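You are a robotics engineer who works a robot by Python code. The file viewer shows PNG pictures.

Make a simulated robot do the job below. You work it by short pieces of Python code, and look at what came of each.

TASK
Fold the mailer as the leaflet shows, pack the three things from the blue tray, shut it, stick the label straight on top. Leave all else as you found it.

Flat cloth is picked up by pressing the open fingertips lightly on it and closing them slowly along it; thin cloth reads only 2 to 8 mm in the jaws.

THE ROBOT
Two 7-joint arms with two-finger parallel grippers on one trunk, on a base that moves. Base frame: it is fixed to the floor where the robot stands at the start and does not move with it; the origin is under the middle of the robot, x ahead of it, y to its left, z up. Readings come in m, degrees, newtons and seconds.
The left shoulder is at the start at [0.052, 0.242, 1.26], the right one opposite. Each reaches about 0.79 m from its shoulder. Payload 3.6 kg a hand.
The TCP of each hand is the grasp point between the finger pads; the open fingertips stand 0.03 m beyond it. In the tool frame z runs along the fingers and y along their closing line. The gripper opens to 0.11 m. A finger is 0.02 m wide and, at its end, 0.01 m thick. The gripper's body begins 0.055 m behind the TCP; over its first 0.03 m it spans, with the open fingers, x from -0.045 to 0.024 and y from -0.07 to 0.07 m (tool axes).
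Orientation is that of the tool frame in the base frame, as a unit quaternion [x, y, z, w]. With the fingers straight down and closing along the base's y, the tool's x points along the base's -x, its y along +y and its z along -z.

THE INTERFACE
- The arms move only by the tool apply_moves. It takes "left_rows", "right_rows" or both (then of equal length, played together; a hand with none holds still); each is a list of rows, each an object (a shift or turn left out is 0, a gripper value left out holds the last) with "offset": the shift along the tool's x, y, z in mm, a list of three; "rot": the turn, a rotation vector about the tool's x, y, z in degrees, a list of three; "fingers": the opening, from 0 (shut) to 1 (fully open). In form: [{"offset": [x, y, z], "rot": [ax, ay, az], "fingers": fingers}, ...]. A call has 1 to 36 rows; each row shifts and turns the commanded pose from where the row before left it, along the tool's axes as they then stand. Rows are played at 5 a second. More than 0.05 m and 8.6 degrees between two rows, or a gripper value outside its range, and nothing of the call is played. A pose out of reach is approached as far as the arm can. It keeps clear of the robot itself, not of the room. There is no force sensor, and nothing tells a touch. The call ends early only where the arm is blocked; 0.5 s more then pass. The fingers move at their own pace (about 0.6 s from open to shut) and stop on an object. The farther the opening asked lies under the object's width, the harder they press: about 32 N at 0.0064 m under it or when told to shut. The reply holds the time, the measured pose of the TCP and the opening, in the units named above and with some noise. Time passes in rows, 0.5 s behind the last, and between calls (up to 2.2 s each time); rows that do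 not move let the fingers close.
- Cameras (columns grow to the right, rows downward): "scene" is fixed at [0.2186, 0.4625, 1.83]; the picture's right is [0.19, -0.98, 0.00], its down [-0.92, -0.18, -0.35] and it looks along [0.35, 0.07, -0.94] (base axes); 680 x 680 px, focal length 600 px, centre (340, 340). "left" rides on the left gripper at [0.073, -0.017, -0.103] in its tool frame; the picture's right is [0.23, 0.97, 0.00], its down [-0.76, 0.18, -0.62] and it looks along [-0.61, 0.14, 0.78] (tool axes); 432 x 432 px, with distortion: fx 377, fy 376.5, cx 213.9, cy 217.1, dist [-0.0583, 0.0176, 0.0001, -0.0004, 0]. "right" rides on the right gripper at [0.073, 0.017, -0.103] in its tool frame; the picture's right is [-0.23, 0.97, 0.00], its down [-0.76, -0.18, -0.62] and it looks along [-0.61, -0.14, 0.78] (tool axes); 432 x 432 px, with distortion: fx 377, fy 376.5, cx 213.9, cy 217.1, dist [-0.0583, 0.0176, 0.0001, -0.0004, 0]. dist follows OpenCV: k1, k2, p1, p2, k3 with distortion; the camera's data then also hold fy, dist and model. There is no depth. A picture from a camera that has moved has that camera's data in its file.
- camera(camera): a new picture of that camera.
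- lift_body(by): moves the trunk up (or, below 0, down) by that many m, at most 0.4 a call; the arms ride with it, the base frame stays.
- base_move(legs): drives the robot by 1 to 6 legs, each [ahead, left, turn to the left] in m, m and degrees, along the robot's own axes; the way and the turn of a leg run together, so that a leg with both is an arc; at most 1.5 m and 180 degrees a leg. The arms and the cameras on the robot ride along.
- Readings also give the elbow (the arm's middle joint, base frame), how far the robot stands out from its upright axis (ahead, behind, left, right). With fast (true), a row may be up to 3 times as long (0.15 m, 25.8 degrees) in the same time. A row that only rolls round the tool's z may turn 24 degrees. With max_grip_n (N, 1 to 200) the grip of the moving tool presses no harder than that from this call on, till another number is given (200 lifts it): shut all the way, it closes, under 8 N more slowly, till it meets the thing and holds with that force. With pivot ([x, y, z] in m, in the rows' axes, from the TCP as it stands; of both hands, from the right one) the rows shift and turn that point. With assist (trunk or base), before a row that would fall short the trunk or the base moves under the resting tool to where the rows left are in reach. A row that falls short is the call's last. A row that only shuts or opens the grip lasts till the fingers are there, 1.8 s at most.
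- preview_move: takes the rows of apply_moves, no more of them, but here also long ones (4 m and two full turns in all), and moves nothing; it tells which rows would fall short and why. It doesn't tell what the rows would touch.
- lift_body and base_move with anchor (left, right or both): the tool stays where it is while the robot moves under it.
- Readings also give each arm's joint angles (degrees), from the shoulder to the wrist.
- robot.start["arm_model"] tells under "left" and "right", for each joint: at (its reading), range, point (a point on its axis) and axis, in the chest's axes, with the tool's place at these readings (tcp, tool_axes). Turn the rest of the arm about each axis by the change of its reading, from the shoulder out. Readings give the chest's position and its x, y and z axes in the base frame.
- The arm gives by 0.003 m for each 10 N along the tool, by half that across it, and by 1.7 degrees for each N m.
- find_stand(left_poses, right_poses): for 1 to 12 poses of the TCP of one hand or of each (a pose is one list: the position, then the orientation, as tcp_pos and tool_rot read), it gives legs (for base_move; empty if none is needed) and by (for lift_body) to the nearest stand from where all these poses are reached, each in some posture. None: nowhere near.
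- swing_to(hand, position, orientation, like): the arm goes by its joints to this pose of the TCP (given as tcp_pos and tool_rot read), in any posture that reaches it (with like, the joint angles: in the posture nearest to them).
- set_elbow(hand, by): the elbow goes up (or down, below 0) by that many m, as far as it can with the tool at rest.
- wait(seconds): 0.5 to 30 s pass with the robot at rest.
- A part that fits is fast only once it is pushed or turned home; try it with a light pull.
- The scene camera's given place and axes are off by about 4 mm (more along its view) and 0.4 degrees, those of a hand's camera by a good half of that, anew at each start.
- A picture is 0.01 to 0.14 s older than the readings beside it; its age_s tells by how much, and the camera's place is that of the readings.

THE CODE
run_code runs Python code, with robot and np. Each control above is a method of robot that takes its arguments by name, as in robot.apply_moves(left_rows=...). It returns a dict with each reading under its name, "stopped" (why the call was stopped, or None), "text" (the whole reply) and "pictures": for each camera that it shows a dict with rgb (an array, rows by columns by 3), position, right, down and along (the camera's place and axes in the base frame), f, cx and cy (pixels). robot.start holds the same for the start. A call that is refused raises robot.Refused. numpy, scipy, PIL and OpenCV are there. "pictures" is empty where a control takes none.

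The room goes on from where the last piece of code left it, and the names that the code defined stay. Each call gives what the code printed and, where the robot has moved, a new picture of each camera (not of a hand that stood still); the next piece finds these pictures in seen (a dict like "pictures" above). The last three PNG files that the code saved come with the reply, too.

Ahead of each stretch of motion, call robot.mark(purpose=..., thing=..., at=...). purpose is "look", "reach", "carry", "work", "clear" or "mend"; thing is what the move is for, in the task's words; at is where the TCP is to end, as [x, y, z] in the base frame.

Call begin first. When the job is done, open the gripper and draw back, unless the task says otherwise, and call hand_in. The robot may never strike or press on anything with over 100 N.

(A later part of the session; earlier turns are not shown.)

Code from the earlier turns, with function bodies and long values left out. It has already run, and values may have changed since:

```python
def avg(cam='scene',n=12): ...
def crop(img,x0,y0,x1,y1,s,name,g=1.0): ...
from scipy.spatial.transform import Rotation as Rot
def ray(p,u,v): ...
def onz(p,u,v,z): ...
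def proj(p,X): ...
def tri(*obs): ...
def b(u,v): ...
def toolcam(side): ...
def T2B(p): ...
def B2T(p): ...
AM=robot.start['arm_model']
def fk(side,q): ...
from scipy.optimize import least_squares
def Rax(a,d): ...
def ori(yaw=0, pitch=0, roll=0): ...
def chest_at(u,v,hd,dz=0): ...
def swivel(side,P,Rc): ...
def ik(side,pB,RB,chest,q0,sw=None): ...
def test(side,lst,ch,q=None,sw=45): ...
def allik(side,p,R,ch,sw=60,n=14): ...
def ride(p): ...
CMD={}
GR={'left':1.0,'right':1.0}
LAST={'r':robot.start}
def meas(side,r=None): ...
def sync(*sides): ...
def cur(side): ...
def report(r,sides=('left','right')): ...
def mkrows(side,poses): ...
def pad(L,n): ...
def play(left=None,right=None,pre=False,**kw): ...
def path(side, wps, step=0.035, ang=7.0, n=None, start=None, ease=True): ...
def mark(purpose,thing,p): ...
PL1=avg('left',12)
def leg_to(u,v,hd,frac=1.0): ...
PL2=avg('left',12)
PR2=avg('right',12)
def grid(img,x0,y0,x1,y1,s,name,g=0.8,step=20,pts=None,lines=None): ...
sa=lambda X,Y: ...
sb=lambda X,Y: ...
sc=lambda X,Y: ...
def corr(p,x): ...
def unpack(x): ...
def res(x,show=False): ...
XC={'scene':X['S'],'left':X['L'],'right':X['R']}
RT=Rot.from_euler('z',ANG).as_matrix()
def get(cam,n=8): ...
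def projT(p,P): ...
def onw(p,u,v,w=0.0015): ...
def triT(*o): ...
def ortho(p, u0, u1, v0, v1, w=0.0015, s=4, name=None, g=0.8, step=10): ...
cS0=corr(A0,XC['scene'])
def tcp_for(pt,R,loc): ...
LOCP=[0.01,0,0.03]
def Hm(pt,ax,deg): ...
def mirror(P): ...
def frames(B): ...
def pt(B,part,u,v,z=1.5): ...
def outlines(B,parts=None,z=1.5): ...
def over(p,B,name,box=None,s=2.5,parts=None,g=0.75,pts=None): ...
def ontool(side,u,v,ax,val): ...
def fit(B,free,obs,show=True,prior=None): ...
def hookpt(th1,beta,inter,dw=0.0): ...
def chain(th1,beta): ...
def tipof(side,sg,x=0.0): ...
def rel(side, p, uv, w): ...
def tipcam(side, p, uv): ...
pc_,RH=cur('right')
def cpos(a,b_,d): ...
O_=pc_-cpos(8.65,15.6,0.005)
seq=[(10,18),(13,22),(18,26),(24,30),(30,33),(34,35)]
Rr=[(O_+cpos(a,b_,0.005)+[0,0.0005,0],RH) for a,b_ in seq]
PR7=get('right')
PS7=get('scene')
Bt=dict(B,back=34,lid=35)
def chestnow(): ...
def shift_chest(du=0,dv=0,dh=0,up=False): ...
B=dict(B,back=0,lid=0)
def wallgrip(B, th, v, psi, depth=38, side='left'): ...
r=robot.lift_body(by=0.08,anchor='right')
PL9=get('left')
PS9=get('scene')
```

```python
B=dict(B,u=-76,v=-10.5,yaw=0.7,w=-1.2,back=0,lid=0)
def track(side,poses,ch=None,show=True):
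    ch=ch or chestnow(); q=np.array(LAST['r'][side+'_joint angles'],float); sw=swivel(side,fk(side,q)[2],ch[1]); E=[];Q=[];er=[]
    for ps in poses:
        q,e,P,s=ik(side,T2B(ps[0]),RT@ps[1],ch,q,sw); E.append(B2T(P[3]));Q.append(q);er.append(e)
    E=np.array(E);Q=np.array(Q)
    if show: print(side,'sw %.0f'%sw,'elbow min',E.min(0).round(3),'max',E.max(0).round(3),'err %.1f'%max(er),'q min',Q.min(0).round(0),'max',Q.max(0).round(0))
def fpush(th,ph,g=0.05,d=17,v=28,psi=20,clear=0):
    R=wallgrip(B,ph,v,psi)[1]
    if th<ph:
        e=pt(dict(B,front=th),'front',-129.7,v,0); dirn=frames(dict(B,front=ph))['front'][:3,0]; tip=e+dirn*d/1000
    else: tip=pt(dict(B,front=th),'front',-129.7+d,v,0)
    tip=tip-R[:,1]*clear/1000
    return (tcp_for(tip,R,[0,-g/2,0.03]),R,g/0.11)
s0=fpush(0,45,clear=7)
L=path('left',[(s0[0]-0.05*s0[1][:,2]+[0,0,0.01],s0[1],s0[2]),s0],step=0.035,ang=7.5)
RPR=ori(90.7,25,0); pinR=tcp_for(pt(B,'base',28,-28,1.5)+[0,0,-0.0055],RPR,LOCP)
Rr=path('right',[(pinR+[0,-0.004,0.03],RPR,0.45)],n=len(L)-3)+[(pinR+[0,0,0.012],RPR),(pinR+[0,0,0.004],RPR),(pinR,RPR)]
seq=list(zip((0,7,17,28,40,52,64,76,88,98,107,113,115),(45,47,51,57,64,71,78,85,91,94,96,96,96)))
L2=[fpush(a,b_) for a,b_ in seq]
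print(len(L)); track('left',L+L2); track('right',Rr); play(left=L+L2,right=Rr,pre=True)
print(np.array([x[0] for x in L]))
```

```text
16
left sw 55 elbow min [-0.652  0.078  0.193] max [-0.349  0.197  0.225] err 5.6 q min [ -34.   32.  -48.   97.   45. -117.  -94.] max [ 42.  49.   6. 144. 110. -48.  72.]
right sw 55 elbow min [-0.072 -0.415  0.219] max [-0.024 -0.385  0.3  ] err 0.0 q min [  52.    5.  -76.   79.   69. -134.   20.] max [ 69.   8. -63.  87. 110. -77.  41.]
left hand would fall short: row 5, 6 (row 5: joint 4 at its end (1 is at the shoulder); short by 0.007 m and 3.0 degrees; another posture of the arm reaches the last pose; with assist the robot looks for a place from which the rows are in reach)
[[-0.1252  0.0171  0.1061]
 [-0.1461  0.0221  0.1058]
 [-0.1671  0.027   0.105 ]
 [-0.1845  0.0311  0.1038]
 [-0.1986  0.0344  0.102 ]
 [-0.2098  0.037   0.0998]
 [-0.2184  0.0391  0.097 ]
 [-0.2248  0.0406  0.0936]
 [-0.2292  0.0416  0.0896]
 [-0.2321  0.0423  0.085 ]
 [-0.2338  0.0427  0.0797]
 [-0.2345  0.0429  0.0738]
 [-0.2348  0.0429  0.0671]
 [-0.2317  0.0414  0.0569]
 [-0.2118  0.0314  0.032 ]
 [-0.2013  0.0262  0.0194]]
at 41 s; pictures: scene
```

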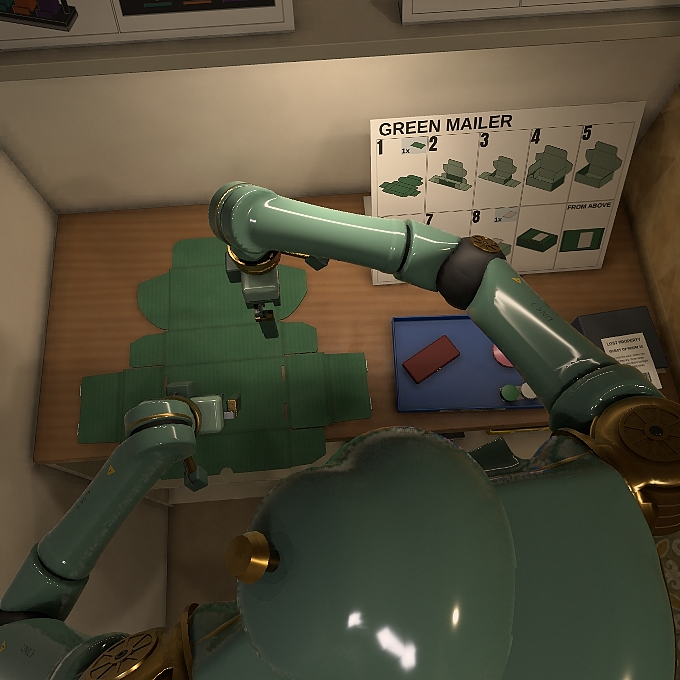

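```python
Ra=wallgrip(B,66,28,20)[1]; Rb=wallgrip(B,50,28,20)[1]
L=path('left',[([-0.165,0.03,0.075],Ra,0.55),([-0.216,0.03,0.042],Rb,s0[2]),s0],step=0.035,ang=8)
Rr=path('right',[(pinR+[0,-0.004,0.03],RPR,0.45)],n=len(L)-3)+[(pinR+[0,0,0.012],RPR),(pinR+[0,0,0.004],RPR),(pinR,RPR)]
print(len(L)); track('left',L+L2)
print(np.array([p+R@[0,-g*0.055,0.03] for p,R,g in L]))
rows,_=mkrows('left',L+L2); rr,_=mkrows('right',pad(Rr,len(rows))); pv=robot.preview_move(left_rows=rows,right_rows=rr)['text']; print(pv)
if 'every row' in pv:
    mark('reach','mailer front wall',s0[0]); r=play(left=L,right=Rr)
    PL9=get('left'); over(PL9,B,'b.png',s=3,box=(0,0,432,300))
```

```text
16
left sw 55 elbow min [-0.62   0.108  0.193] max [-0.349  0.197  0.225] err 0.0 q min [ -26.   35.  -48.   97.   60. -117.  -89.] max [ 42.  46.  -6. 132. 110. -48.  72.]
[[-0.1041 -0.0388  0.0783]
 [-0.1098 -0.0351  0.0766]
 [-0.1166 -0.0301  0.0743]
 [-0.1234 -0.0247  0.0716]
 [-0.1303 -0.019   0.0686]
 [-0.1371 -0.0131  0.0652]
 [-0.1438 -0.0071  0.0615]
 [-0.1505 -0.0013  0.0576]
 [-0.1572  0.0042  0.0534]
 [-0.164   0.0094  0.0489]
 [-0.1709  0.0141  0.0441]
 [-0.1781  0.0181  0.0391]
 [-0.1896  0.0196  0.0307]
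 [-0.2144  0.0197  0.0134]
 [-0.211   0.0185 -0.0059]
 [-0.199   0.016  -0.0182]]
every row is in reach
t 44.2 stopped: stopped in row 14 (left hand): the arm was blocked; the commanded pose is now the measured one
  left tcp [-0.1657  0.0297  0.0755] err mm [35.6  3.5 56. ] deg [-1.5 20.5  2.3] w 0.0519 elbow [-0.481  0.252  0.287] q [ 29  64 -57 129  68 -60 -36]
  right tcp [-0.0457 -0.0493  0.06  ] err mm [ 1.9 -7.6 33.8] deg [-0.8 -0.   0.4] w 0.0509 elbow [-0.106 -0.405  0.187] q [ 42   3 -58  87  67 -96  19]
clock: 44.2
left_tcp_pos: [0.3487, 0.7335, 0.9069]
left_tool_rot: [0.589, 0.761, 0.067, 0.265]
left_width: 0.0519
left_joint angles: [28.6, 64.0, -57.1, 128.8, 68.3, -60.2, -36.1]
left_elbow: [-0.0145, 0.8634, 1.118]
right_tcp_pos: [0.4855, 0.6895, 0.8914]
right_tool_rot: [0.784, -0.584, -0.168, -0.125]
right_width: 0.0509
right_joint angles: [42.5, 3.4, -58.4, 86.9, 67.2, -95.7, 18.7]
right_elbow: [0.5224, 0.3301, 1.018]
left joints allow a turn about the tool's z of: [140.0, -220.0]
right joints allow a turn about the tool's z of: [120.0, -200.0]
trunk travel left (down, up): [-0.375, 0.389]
robot x, y, heading: [0.1796, 0.374, 35.2]
stands out: [0.487, 0.325, 0.583, 0.31]
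chest position: [0.2064, 0.3913, 1.2616]
chest axes: [[0.8097, 0.5801, -0.0893], [-0.5824, 0.8129, 0.0001], [0.0726, 0.0519, 0.996]]
stopped in row 14 (left hand): the arm was blocked; the commanded pose is now the measured one
at 44 s; pictures: scene, right, left, b.png
```

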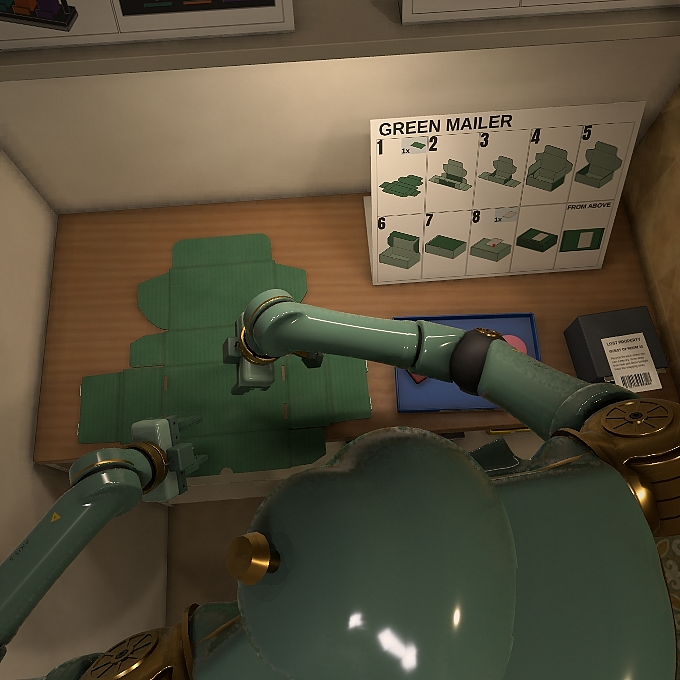

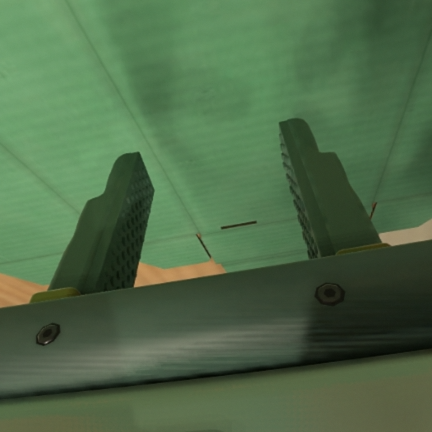

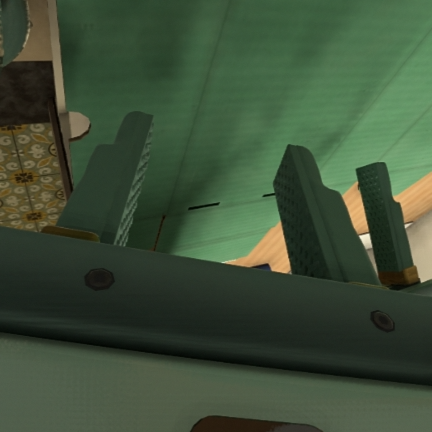

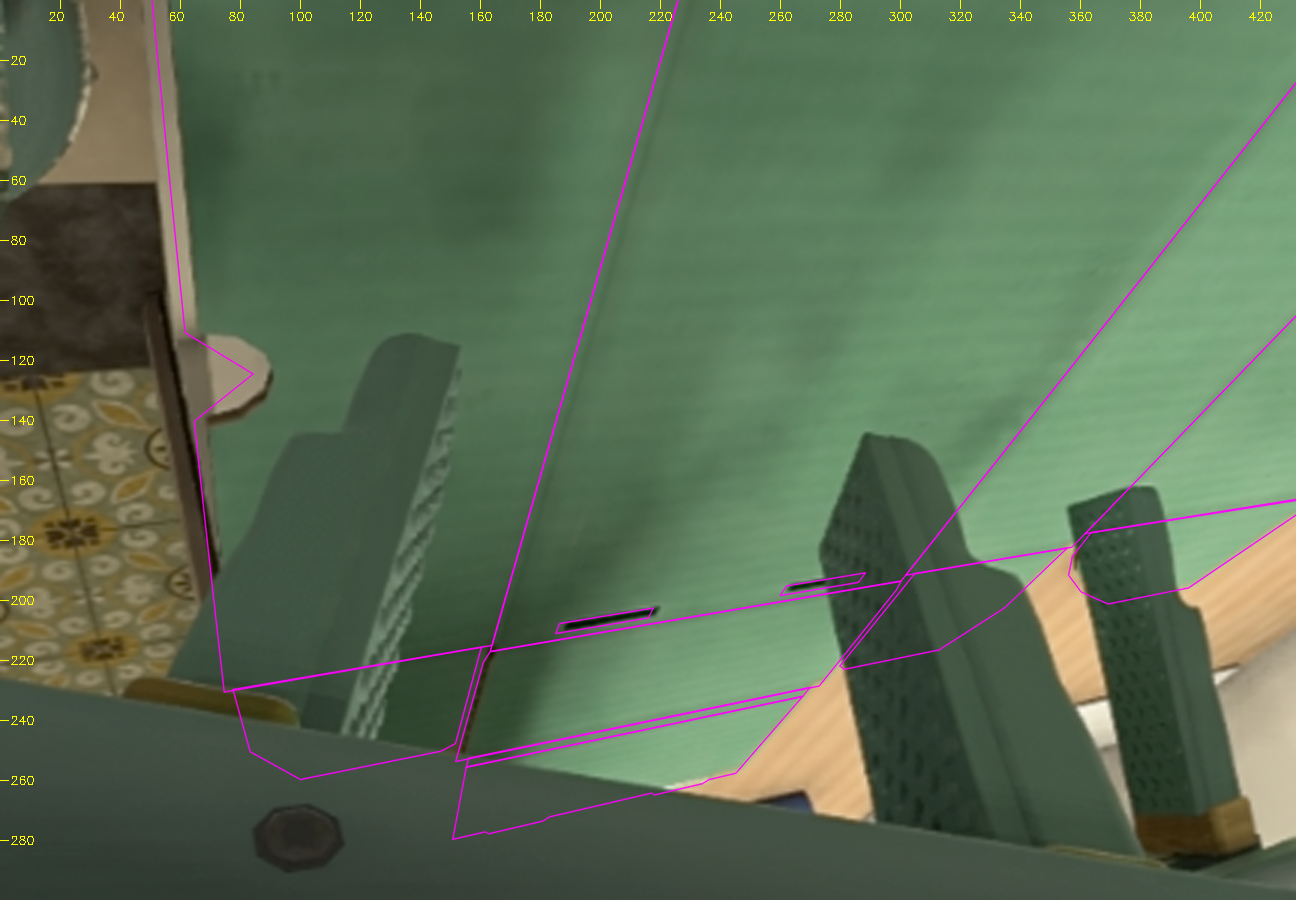

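```python
def jac(side,q):
    t,R,P,Ax=fk(side,q); return t,R,P,np.vstack([np.cross(Ax,t-P).T,Ax.T])
def dik(side,q,poses,ch,Wt=None,sub=4):
    pc,Rc=ch; q=np.array(q,float); Wi=np.diag(1/np.array(Wt if Wt is not None else np.ones(7),float)); out=[]; rg=np.array(AM[side]['range'])
    for ps in poses:
        p=Rc.T@(T2B(ps[0])-pc); Rg=Rc.T@RT@ps[1]
        for k in range(sub+3):
            t,R,P,J=jac(side,q); e=np.r_[p-t,Rot.from_matrix(Rg@R.T).as_rotvec()]/max(1,sub-k)
            q=q+np.degrees(Wi@J.T@np.linalg.solve(J@Wi@J.T+1e-6*np.eye(6),e))
        P=fk(side,q)[2]; out.append((q.copy(),B2T(Rc@P[3]+pc),swivel(side,P,Rc)))
    return out
for Wt in (None,[1,1,1,1,3,3,3],[3,3,3,3,1,1,1]):
    o=dik('left',[30,42,-50,130,66,-107,76],L[:14],chestnow(),Wt); print(Wt,o[11][0].round(0),o[11][1],o[13][1])
    o=dik('right',[69,5,-62,78,111,-136,42],Rr[:13],chestnow(),Wt); print(Wt,o[-1][0].round(0),o[-1][1])
lg=leg_to(-0.465,-0.295,34); print(lg)
mark('mend','mailer front wall',B2T(meas('left')[0]))
r=robot.base_move(legs=[lg],anchor='both'); LAST['r']=r; sync(); report(r); x,y,h=r['robot x, y, heading']; print(x,y,h,B2T([x,y,0]),r['stands out'])
```

```text
None [ 30.  63. -57. 128.  70. -62. -35.] [-0.4742  0.2511  0.2876] [-0.5321  0.2514  0.308 ]
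None [ 42.   3. -59.  87.  66. -94.  18.] [-0.1078 -0.4059  0.1874]
[1, 1, 1, 1, 3, 3, 3] [ 39.  65. -69. 128.  68. -57. -33.] [-0.4626  0.2606  0.3074] [-0.5321  0.2515  0.308 ]
[1, 1, 1, 1, 3, 3, 3] [ 37.  -0. -52.  87.  63. -98.  15.] [-0.1304 -0.3976  0.1742]
[3, 3, 3, 3, 1, 1, 1] [ 25.  62. -51. 128.  71. -65. -37.] [-0.4799  0.2451  0.2771] [-0.5317  0.2517  0.3084]
[3, 3, 3, 3, 1, 1, 1] [ 47.   6. -66.  87.  69. -88.  21.] [-0.0852 -0.4118  0.2045]
[-0.04657773739908696, -0.0029057778741330607, 14.324558401553174]
t 46.9 stopped: None
  left tcp [-0.1664  0.0291  0.0748] err mm [0. 0. 0.] deg [0. 0. 0.] w 0.0519 elbow [-0.523  0.182  0.242] q [ 45  40 -62 108  83 -73 -50]
  right tcp [-0.0451 -0.048   0.0604] err mm [0. 0. 0.] deg [0. 0. 0.] w 0.0491 elbow [-0.086 -0.41   0.193] q [ 42  16 -51  91  69 -94  22]
0.1455 0.3393 50.0 [-0.467  -0.2957 -0.8314] [0.535, 0.302, 0.498, 0.381]
at 47 s; pictures: scene
```

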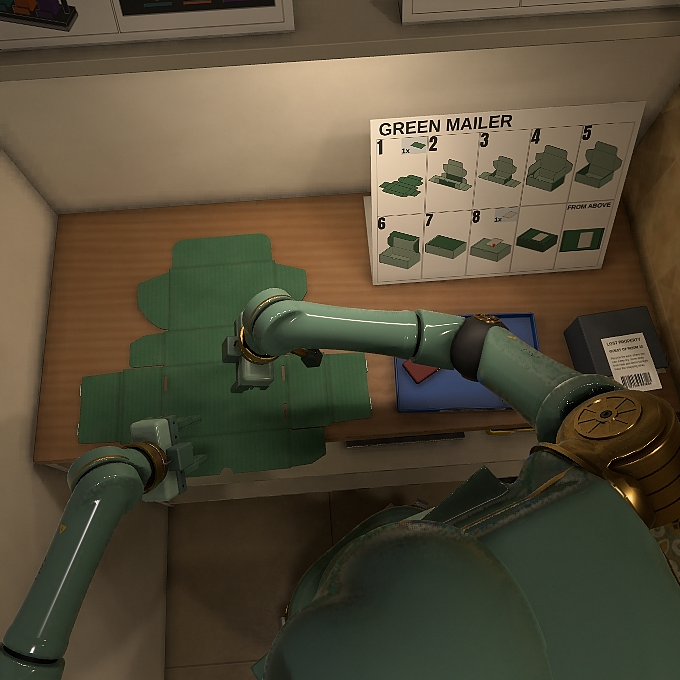

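```python
o,d=ray(cS0,370.5,120); o=B2T(o); d=RT.T@d
for w in (0.25,0.3,0.33): print(o+d*(w-o[2])/d[2])
o2,d2=ray(cS0,646,100); o2=B2T(o2); d2=RT.T@d2
for w in (0.25,0.3,0.33): print(o2+d2*(w-o2[2])/d2[2])
print(onw(cS0,373,285,0),onw(cS0,602,268,0),onw(cS0,364,196,0))
cL1=corr(PL1,XC['left']); cL2=corr(PL2,XC['left']); cR2=corr(PR2,XC['right'])
print('label',[triT((cL1,)+a,(cS0,)+b_) for a,b_ in [((176,156.5),(619.2,395)),((101,177),(662.2,388.7)),((236,220),(600.8,338.7))]])
print('printer',[triT((cL1,)+a,(cS0,)+b_) for a,b_ in [((235,101),(582.5,389.5)),((280,234),(578.7,316.3))]])
OBST={'leaflet':([0.11,-0.72,0],[0.31,-0.275,0.31]),'printer':([-0.145,-0.76,0],[0.02,-0.59,0.075]),'tray':([-0.13,-0.57,0],[0.05,-0.295,0.03]),'post':([-0.19,-0.95,-1],[0.3,-0.775,1.3]),'table':([-0.162,-0.78,-0.03],[0.31,0.31,-0.001]),'Lwall':([-2,0.305,-1],[1,1,2]),'Bwall':([0.31,-1,-1],[1,1,2])}
def dbox(P,lo,hi): return np.linalg.norm(np.maximum(np.maximum(np.array(lo)-P,P-np.array(hi)),0),axis=1)
def handpts(side,p,R,g=1.0):
    sg=-1 if side=='left' else 1; hw=max(0.045,g*0.055+0.015)
    L_=[(x,y,z) for x in (-0.045,0.024) for y in (-hw,hw) for z in (-0.055,-0.085)]+[(-0.07,y,z) for y in (-0.025,0.025) for z in (-0.095,-0.14)]
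    Q=[(np.array(a),0.0) for a in L_]+[(np.array([0.08,0.018*sg,-0.113]),0.022),(np.array([0,0,-0.14]),0.045)]
    return np.array([p+R@a for a,_ in Q]),np.array([r for _,r in Q])
def check(side,poses,show=True):
    ch=chestnow(); o=dik(side,LAST['r'][side+'_joint angles'],poses,ch); best={}
    for i,((q,E,sw),ps) in enumerate(zip(o,poses)):
        P=np.array([B2T(x) for x in fk(side,q)[2]@ch[1].T+ch[0]]); pts=np.vstack([np.linspace(P[1],P[3],6),np.linspace(P[3],P[5],6)[1:]]); rad=np.r_[np.full(6,0.07),0.055,0.045,0.045,0.05,0.065]
        hp,hr=handpts(side,np.array(ps[0]),ps[1],ps[2] if len(ps)>2 and ps[2] is not None else GR[side]); pts=np.vstack([pts,hp]); rad=np.r_[rad,hr]
        for k,(lo,hi) in OBST.items():
            dd=dbox(pts,lo,hi)-rad; j=dd.argmin()
            if dd[j]<best.get(k,(9,))[0]: best[k]=(round(float(dd[j]),3),i,int(j))
    Q=np.array([x[0] for x in o])
    if show: print(side,{k:v for k,v in best.items() if v[0]<0.06},'q min',Q.min(0).round(0).astype(int),'max',Q.max(0).round(0).astype(int),'end elbow',o[-1][1].round(2))
    return min(v[0] for v in best.values())
def pv(left=None,right=None):
    D={k:v for k,v in (('left',left),('right',right)) if v is not None}; n=max(len(v) for v in D.values()); ok=True
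    for s,v in D.items(): ok&=check(s,v)>0.008
    t=robot.preview_move(**{s+'_rows':mkrows(s,pad(v,n)[:36])[0] for s,v in D.items()})['text']; print(n,'rows:',t)
    return ok and 'every row' in t
def go(purpose,thing,left=None,right=None,**kw):
    if not pv(left,right): print('NOT MOVED'); return None
    mark(purpose,thing,(kw.pop('at',None) or (right if right is not None else left))[-1][0]); return play(left=left,right=right,**kw)
GR['left']=0.052/0.11; GR['right']=0.45
L=path('left',[([-0.216,0.03,0.042],Rb,s0[2]),s0],step=0.025)
Rr=[(pinR+[0,0,0.022],RPR),(pinR+[0,0,0.012],RPR),(pinR+[0,0,0.004],RPR),(pinR,RPR)]
pv(L+L2,Rr)
```

```text
[ 0.2735 -0.2826  0.25  ]
[ 0.2307 -0.2765  0.3   ]
[ 0.2051 -0.2729  0.33  ]
[ 0.2768 -0.7106  0.25  ]
[ 0.2339 -0.6756  0.3   ]
[ 0.2081 -0.6547  0.33  ]
[ 0.1149 -0.2824  0.    ] [ 0.116  -0.7059  0.    ] [ 0.3064 -0.2832  0.    ]
label [(array([-0.1417, -0.6437,  0.0733]), [0.0, 0.0]), (array([-0.1369, -0.7128,  0.0741]), [0.0004, 0.0004]), (array([-0.0465, -0.6364,  0.0745]), [0.0004, 0.0004])]
printer [(array([-0.1101, -0.619 ,  0.0006]), [0.0005, 0.0005]), (array([-0.0033, -0.6099,  0.071 ]), [0.0003, 0.0003])]
left {'Lwall': (0.052, 0, 5)} q min [  26   14  -74   63   63 -105  -76] max [ 66  50 -58 115 115 -38 -42] end elbow [-0.36  0.13  0.29]
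right {} q min [ 39  15 -52  86  64 -91  17] max [ 41  15 -51  89  66 -87  20] end elbow [-0.1  -0.41  0.18]
18 rows: every row is in reach
at 47 s; pictures: scene
```

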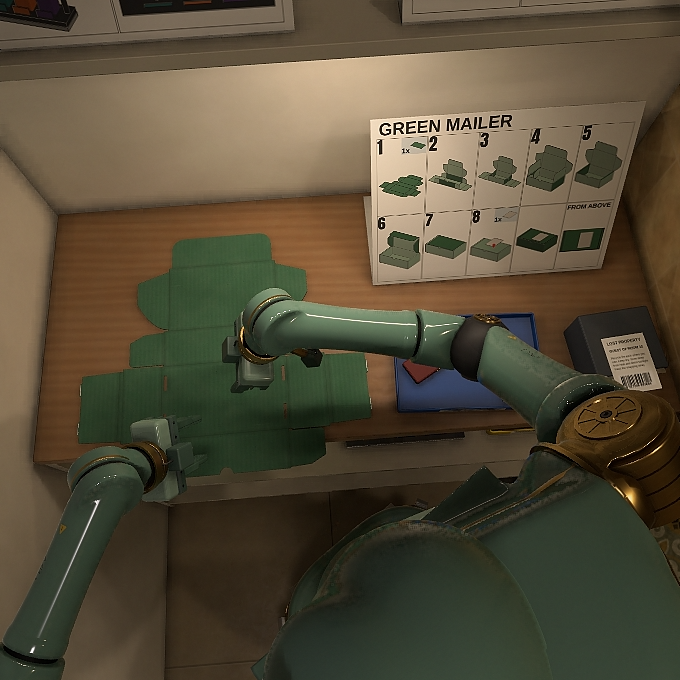

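```python
del OBST['leaflet']; OBST.update(leaf1=([0.112,-0.71,0],[0.31,-0.28,0.05]),leaf2=([0.142,-0.71,0],[0.31,-0.28,0.1]),leaf3=([0.173,-0.71,0],[0.31,-0.28,0.17]),leaf4=([0.215,-0.71,0],[0.31,-0.28,0.26]))
r=go('reach','mailer front wall',left=L,right=Rr,at=L)
PL9=get('left'); over(PL9,B,'b.png',s=3,box=(0,0,432,300))
```

```text
left {'Lwall': (0.052, 0, 5)} q min [ 26  44 -61 109  63 -69 -76] max [ 42  50 -58 115  80 -38 -52] end elbow [-0.6   0.16  0.22]
right {} q min [ 39  15 -52  86  64 -91  17] max [ 41  15 -51  89  66 -87  20] end elbow [-0.1  -0.41  0.18]
5 rows: every row is in reach
t 48.2 stopped: None
  left tcp [-0.2018  0.0267  0.0191] err mm [-0.5  0.5 -0.4] deg [ 0.1 -0.1 -0.1] w 0.05 elbow [-0.6    0.159  0.218] q [ 26  47 -59 109  63 -37 -76]
  right tcp [-0.0468 -0.0426  0.0332] err mm [ 0.8 -0.8  7. ] deg [ 0.4 -0.2  0. ] w 0.0491 elbow [-0.093 -0.407  0.184] q [ 40  15 -52  87  64 -87  18]
at 48 s; pictures: scene, right, left, b.png
```

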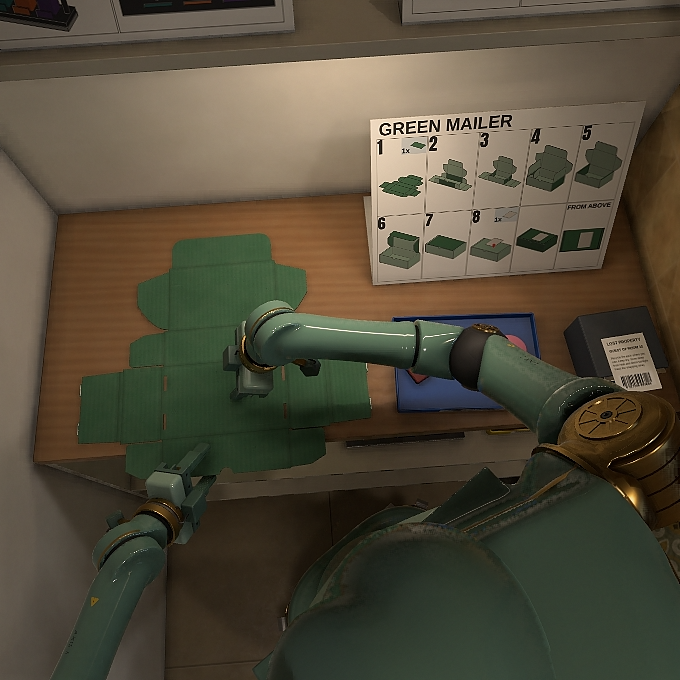

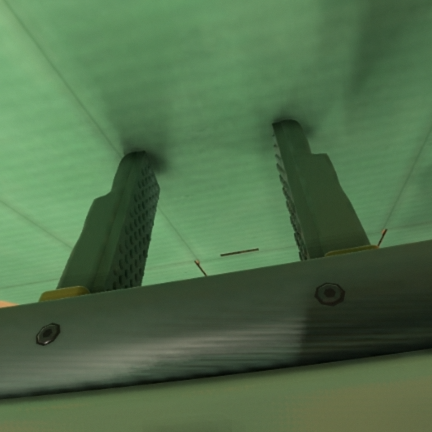

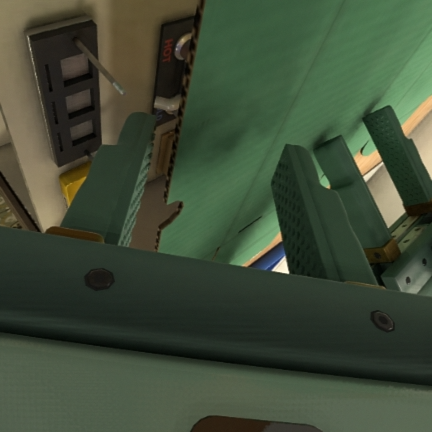

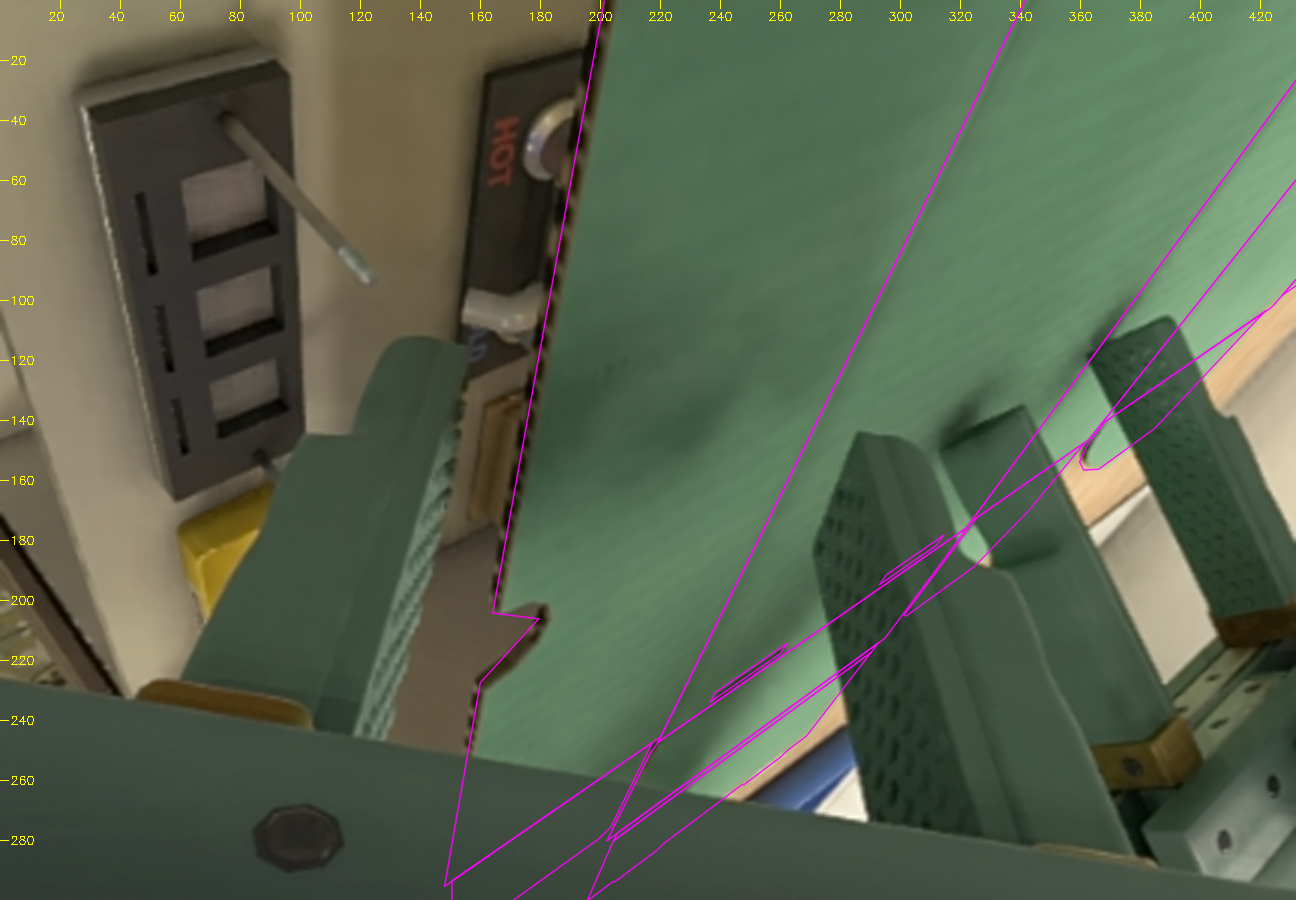

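```python
r=go('work','mailer front wall',left=L2)
PL9=get('left'); PR9=get('right'); PS9=get('scene'); Bt=dict(B,front=115)
over(PL9,Bt,'b.png',s=3,box=(0,0,432,300)); over(PS9,Bt,'a.png',s=3,box=(50,200,400,500))
```

```text
left {'Lwall': (0.055, 5, 5)} q min [  27   14  -74   63   63 -104  -75] max [ 67  47 -59 111 116 -39 -43] end elbow [-0.36  0.13  0.29]
13 rows: every row is in reach
t 51.0 stopped: None
  left tcp [-0.0957  0.027   0.0721] err mm [-2.6 -0.5  2.8] deg [0.2 0.3 0.1] w 0.0507 elbow [-0.361  0.128  0.29 ] q [  67   14  -74   64  116 -104  -44]
  right tcp [-0.0463 -0.0412  0.0329] err mm [1.3 0.6 6.7] deg [ 0.4 -0.3 -0.3] w 0.0488 elbow [-0.098 -0.403  0.187] q [ 40  15 -51  87  64 -87  18]
at 51 s; pictures: scene, left, b.png, a.png
```

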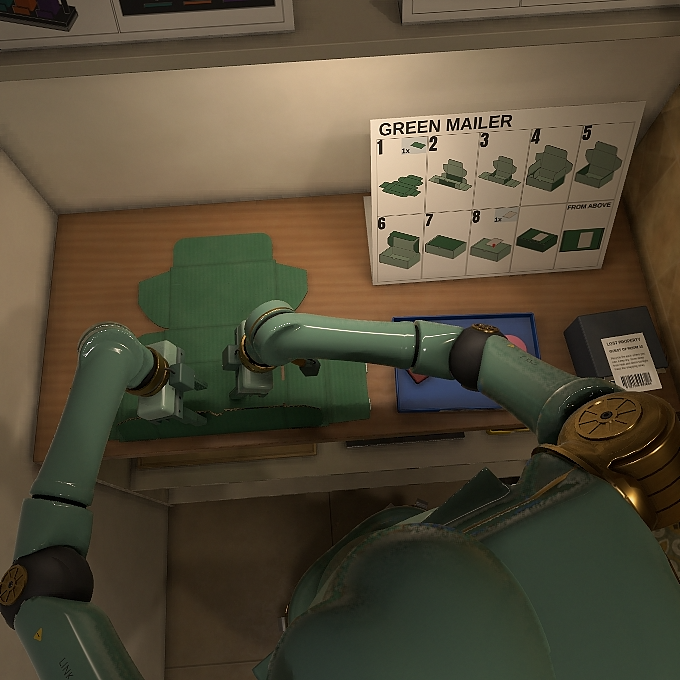

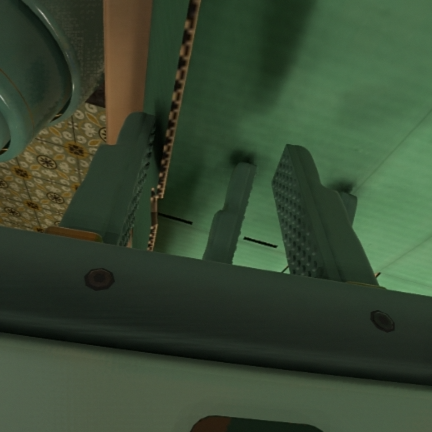

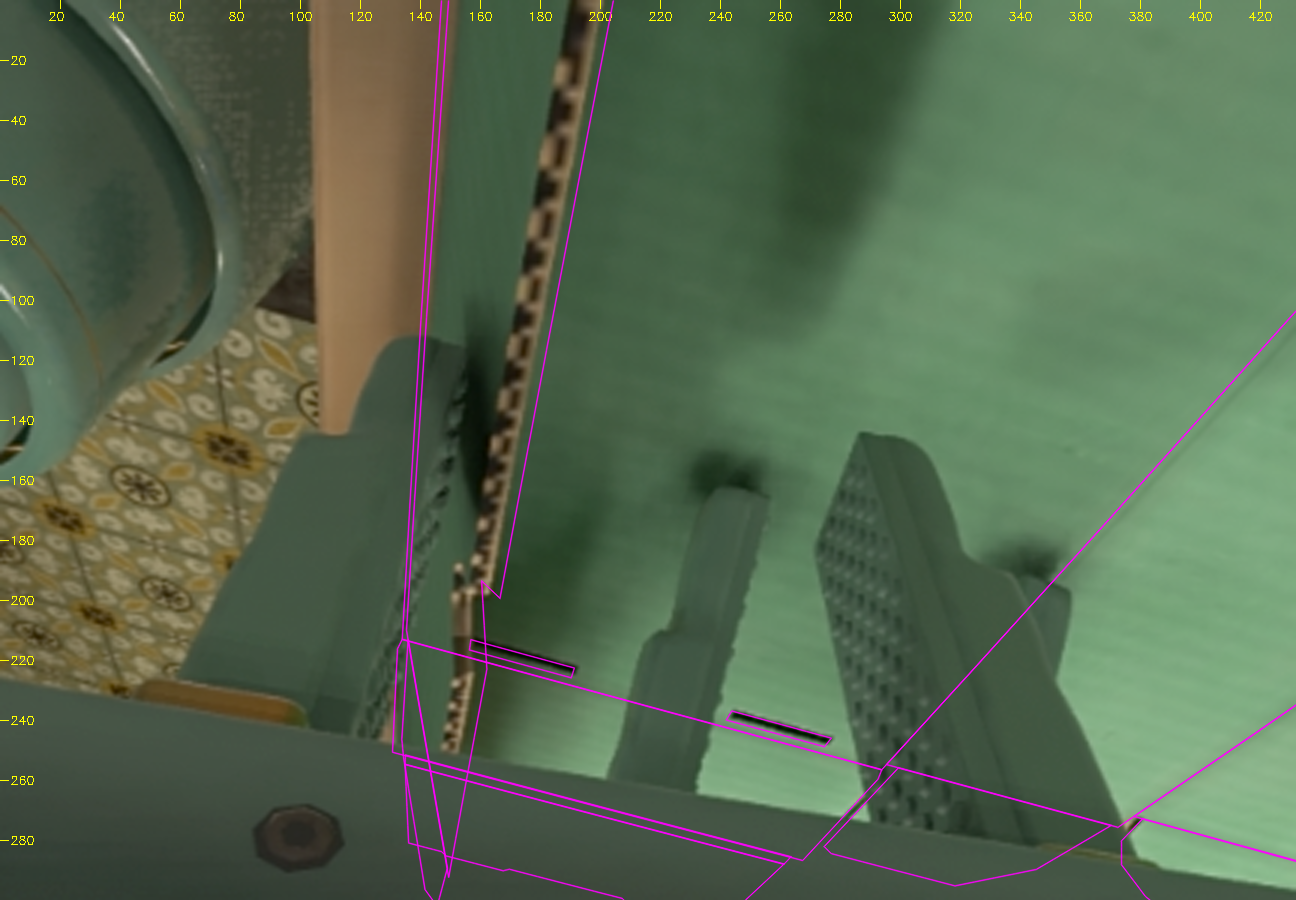

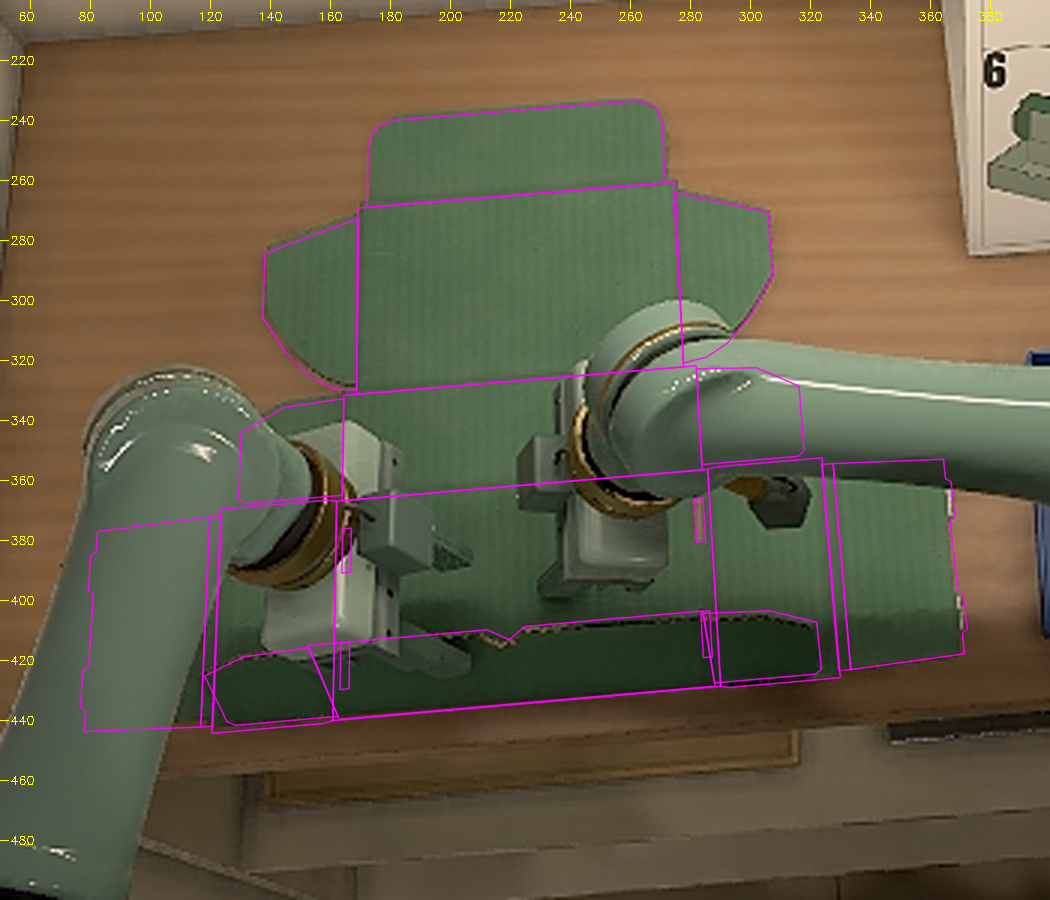

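```python
p,R=wallgrip(B,84,28,20,depth=19); 
L=path('left',[(p,R)],step=0.016)
r=go('work','mailer front wall',left=L)
PL9=get('left'); PS9=get('scene'); Bt=dict(B,front=85)
over(PL9,Bt,'b.png',s=3,box=(0,0,432,300)); over(PS9,Bt,'a.png',s=4,box=(100,340,380,480))
```

```text
left {} q min [  59   16  -74   67  103 -103  -45] max [ 66  31 -71  92 114 -92 -43] end elbow [-0.44  0.17  0.27]
5 rows: every row is in reach
t 52.6 stopped: None
  left tcp [-0.1497  0.0266  0.0752] err mm [-1.2 -0.3  1.4] deg [ 0.1 -0.   0.1] w 0.0499 elbow [-0.447  0.176  0.269] q [ 59  31 -71  93 103 -92 -43]
  right tcp [-0.0463 -0.0412  0.0328] err mm [1.3 0.6 6.6] deg [ 0.5 -0.2 -0.1] w 0.0489 elbow [-0.098 -0.403  0.187] q [ 40  15 -51  87  64 -87  18]
at 53 s; pictures: scene, left, b.png, a.png
```

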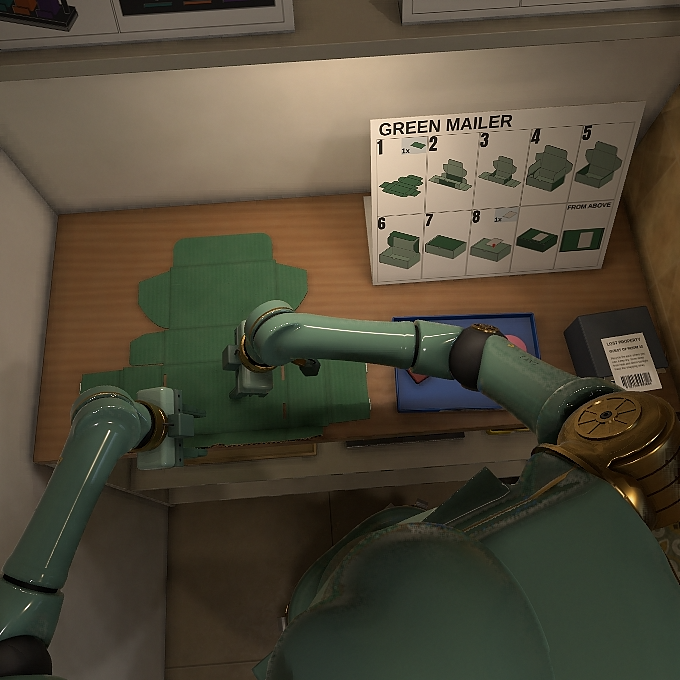

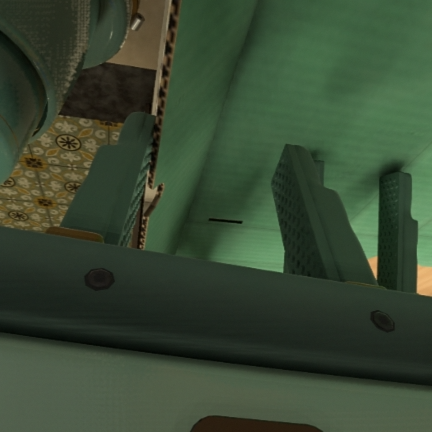

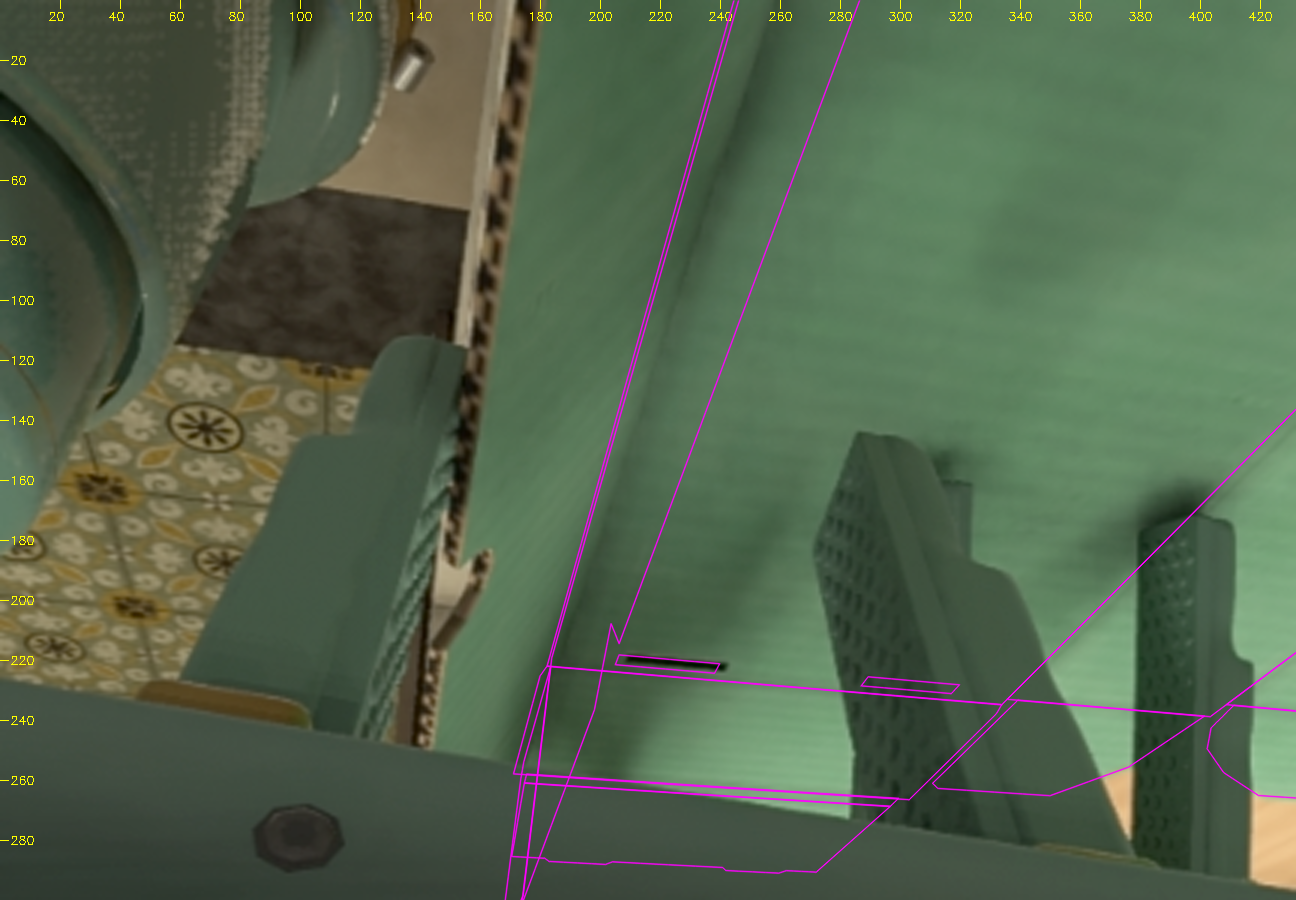

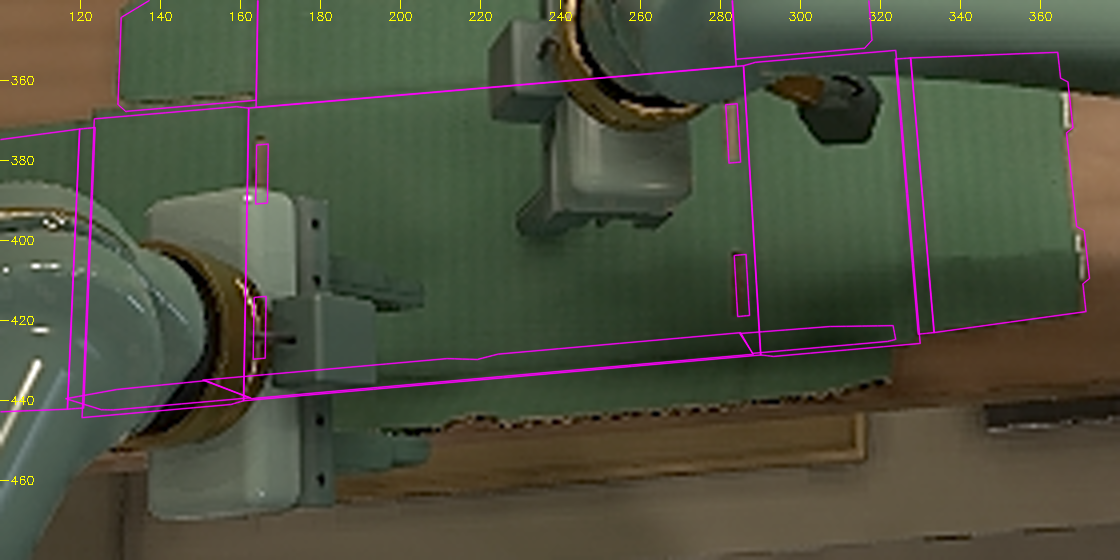

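```python
L=[fpush(55,78),fpush(45,72),fpush(36,67),fpush(32,65)]
r=go('work','mailer front wall',left=L)
PL9=get('left'); PS9=get('scene'); Bt=dict(B,front=45,u=-75)
over(PL9,Bt,'b.png',s=3,box=(0,0,432,300)); over(PS9,Bt,'a.png',s=4,box=(100,340,380,490))
```

```text
left {'Lwall': (0.054, 1, 5)} q min [ 43  34 -69  98  81 -85 -55] max [ 54  42 -64 107  96 -69 -46] end elbow [-0.53  0.18  0.24]
4 rows: every row is in reach
t 53.8 stopped: None
  left tcp [-0.1787  0.0262  0.0558] err mm [-0.  -0.3  1.5] deg [ 0.2  0.1 -0.1] w 0.0501 elbow [-0.529  0.183  0.24 ] q [ 44  42 -64 107  81 -70 -55]
  right tcp [-0.0462 -0.0411  0.0328] err mm [1.4 0.7 6.6] deg [ 0.6 -0.2 -0.1] w 0.0489 elbow [-0.1   -0.411  0.184] q [ 40  15 -51  87  64 -87  18]
at 54 s; pictures: scene, left, b.png, a.png
```

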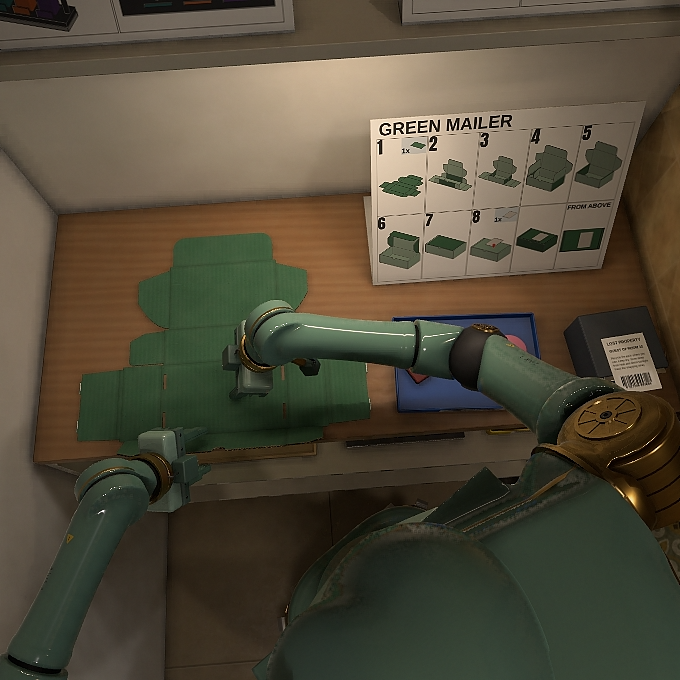

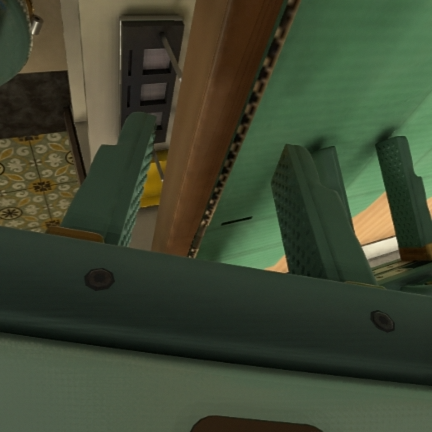

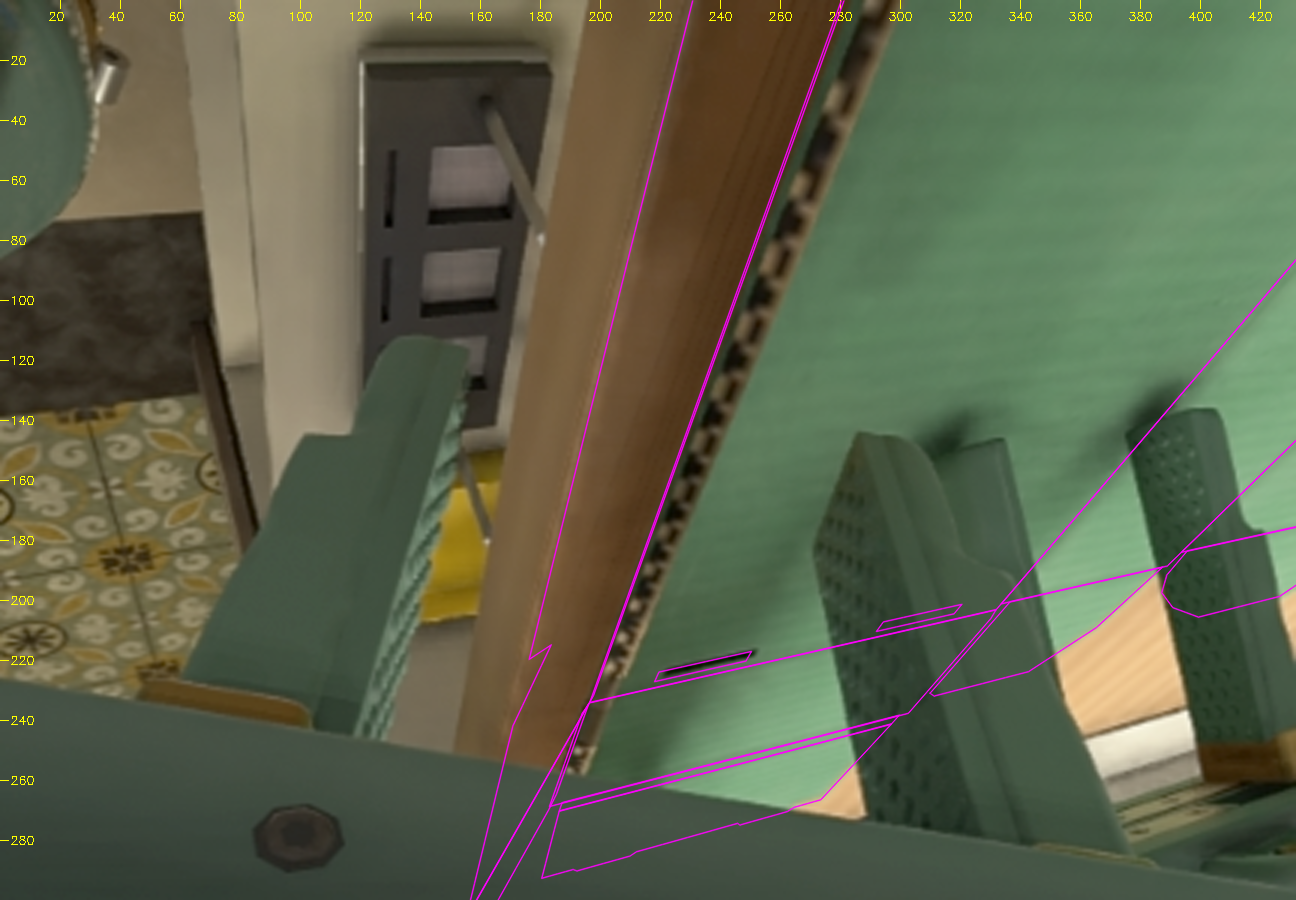

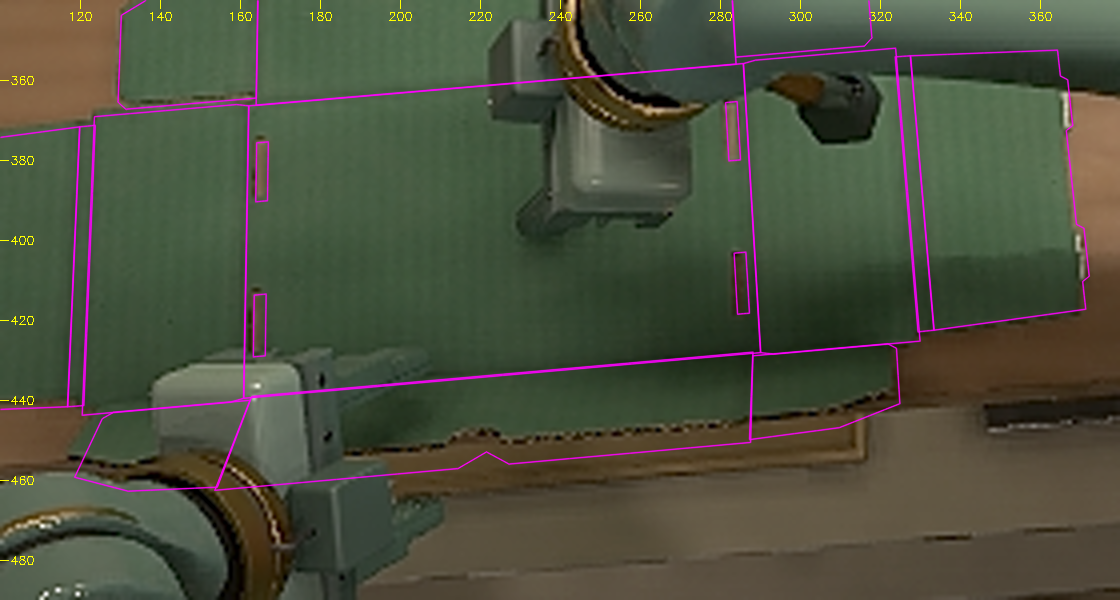

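```python
def fit(B,free,obs,show=True,prior=None):
    def f(x):
        Bx=dict(B,**dict(zip(free,x))); F=frames(Bx); o=[]
        X3=lambda part,uv:(F[part]@[uv[0],uv[1],uv[2] if len(uv)>2 else 1.5,1])[:3]/1000
        for p,part,uv,px in obs:
            if isinstance(uv[0],(tuple,list)):
                o_,d=ray(p,*px); a,b_=T2B(X3(part,uv[0])),T2B(X3(part,uv[1])); n=np.cross(a-o_,b_-o_); o+=[p['f']*(n@d)/np.linalg.norm(n)]
            else: o+=list(projT(p,X3(part,uv))[0]-px)
        return np.r_[o,[(x[i]-B.get(k,0))*(prior or {}).get(k,0.01) for i,k in enumerate(free)]]
    s=least_squares(f,[B.get(k,0.) for k in free],loss='soft_l1'); Bn=dict(B,**{k:round(float(v),2) for k,v in zip(free,s.x)})
    if show: print({k:Bn[k] for k in free},'res',s.fun[:-len(free)].round(1))
    return Bn
FE=((-129.7,-100,0.75),(-129.7,100,0.75))
B=dict(B,u=-74.8,yaw=0.4)
Bt=fit(dict(B,front=55),['front'],[(PL9,'front',FE,(291,3)),(PL9,'front',FE,(240,130)),(PS9,'front',FE,(260,448)),(PS9,'front',FE,(200,452.7))])
g=0.05
seq=list(zip((45,58,72,86,100,114,128,140,150,157,160),(72,80,87,92,95,96,96,96,96,96,96)))
L=[fpush(a,b_,d=15) for a,b_ in seq]
print(np.array([p+R@[0.01,g/2,0.03] for p,R,_ in L])[-4:], pt(dict(B,front=160),'front',-129.7,0))
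```

```text
{'front': 55.42} res [ 0.9 -0.7 -1.3 -1. ]
[[-0.0517  0.0271  0.024 ]
 [-0.0465  0.0271  0.0168]
 [-0.0437  0.0271  0.0113]
 [-0.0427  0.0271  0.0089]] [-0.0772 -0.0105  0.0212]
at 54 s; pictures: none, as the robot has not moved
```

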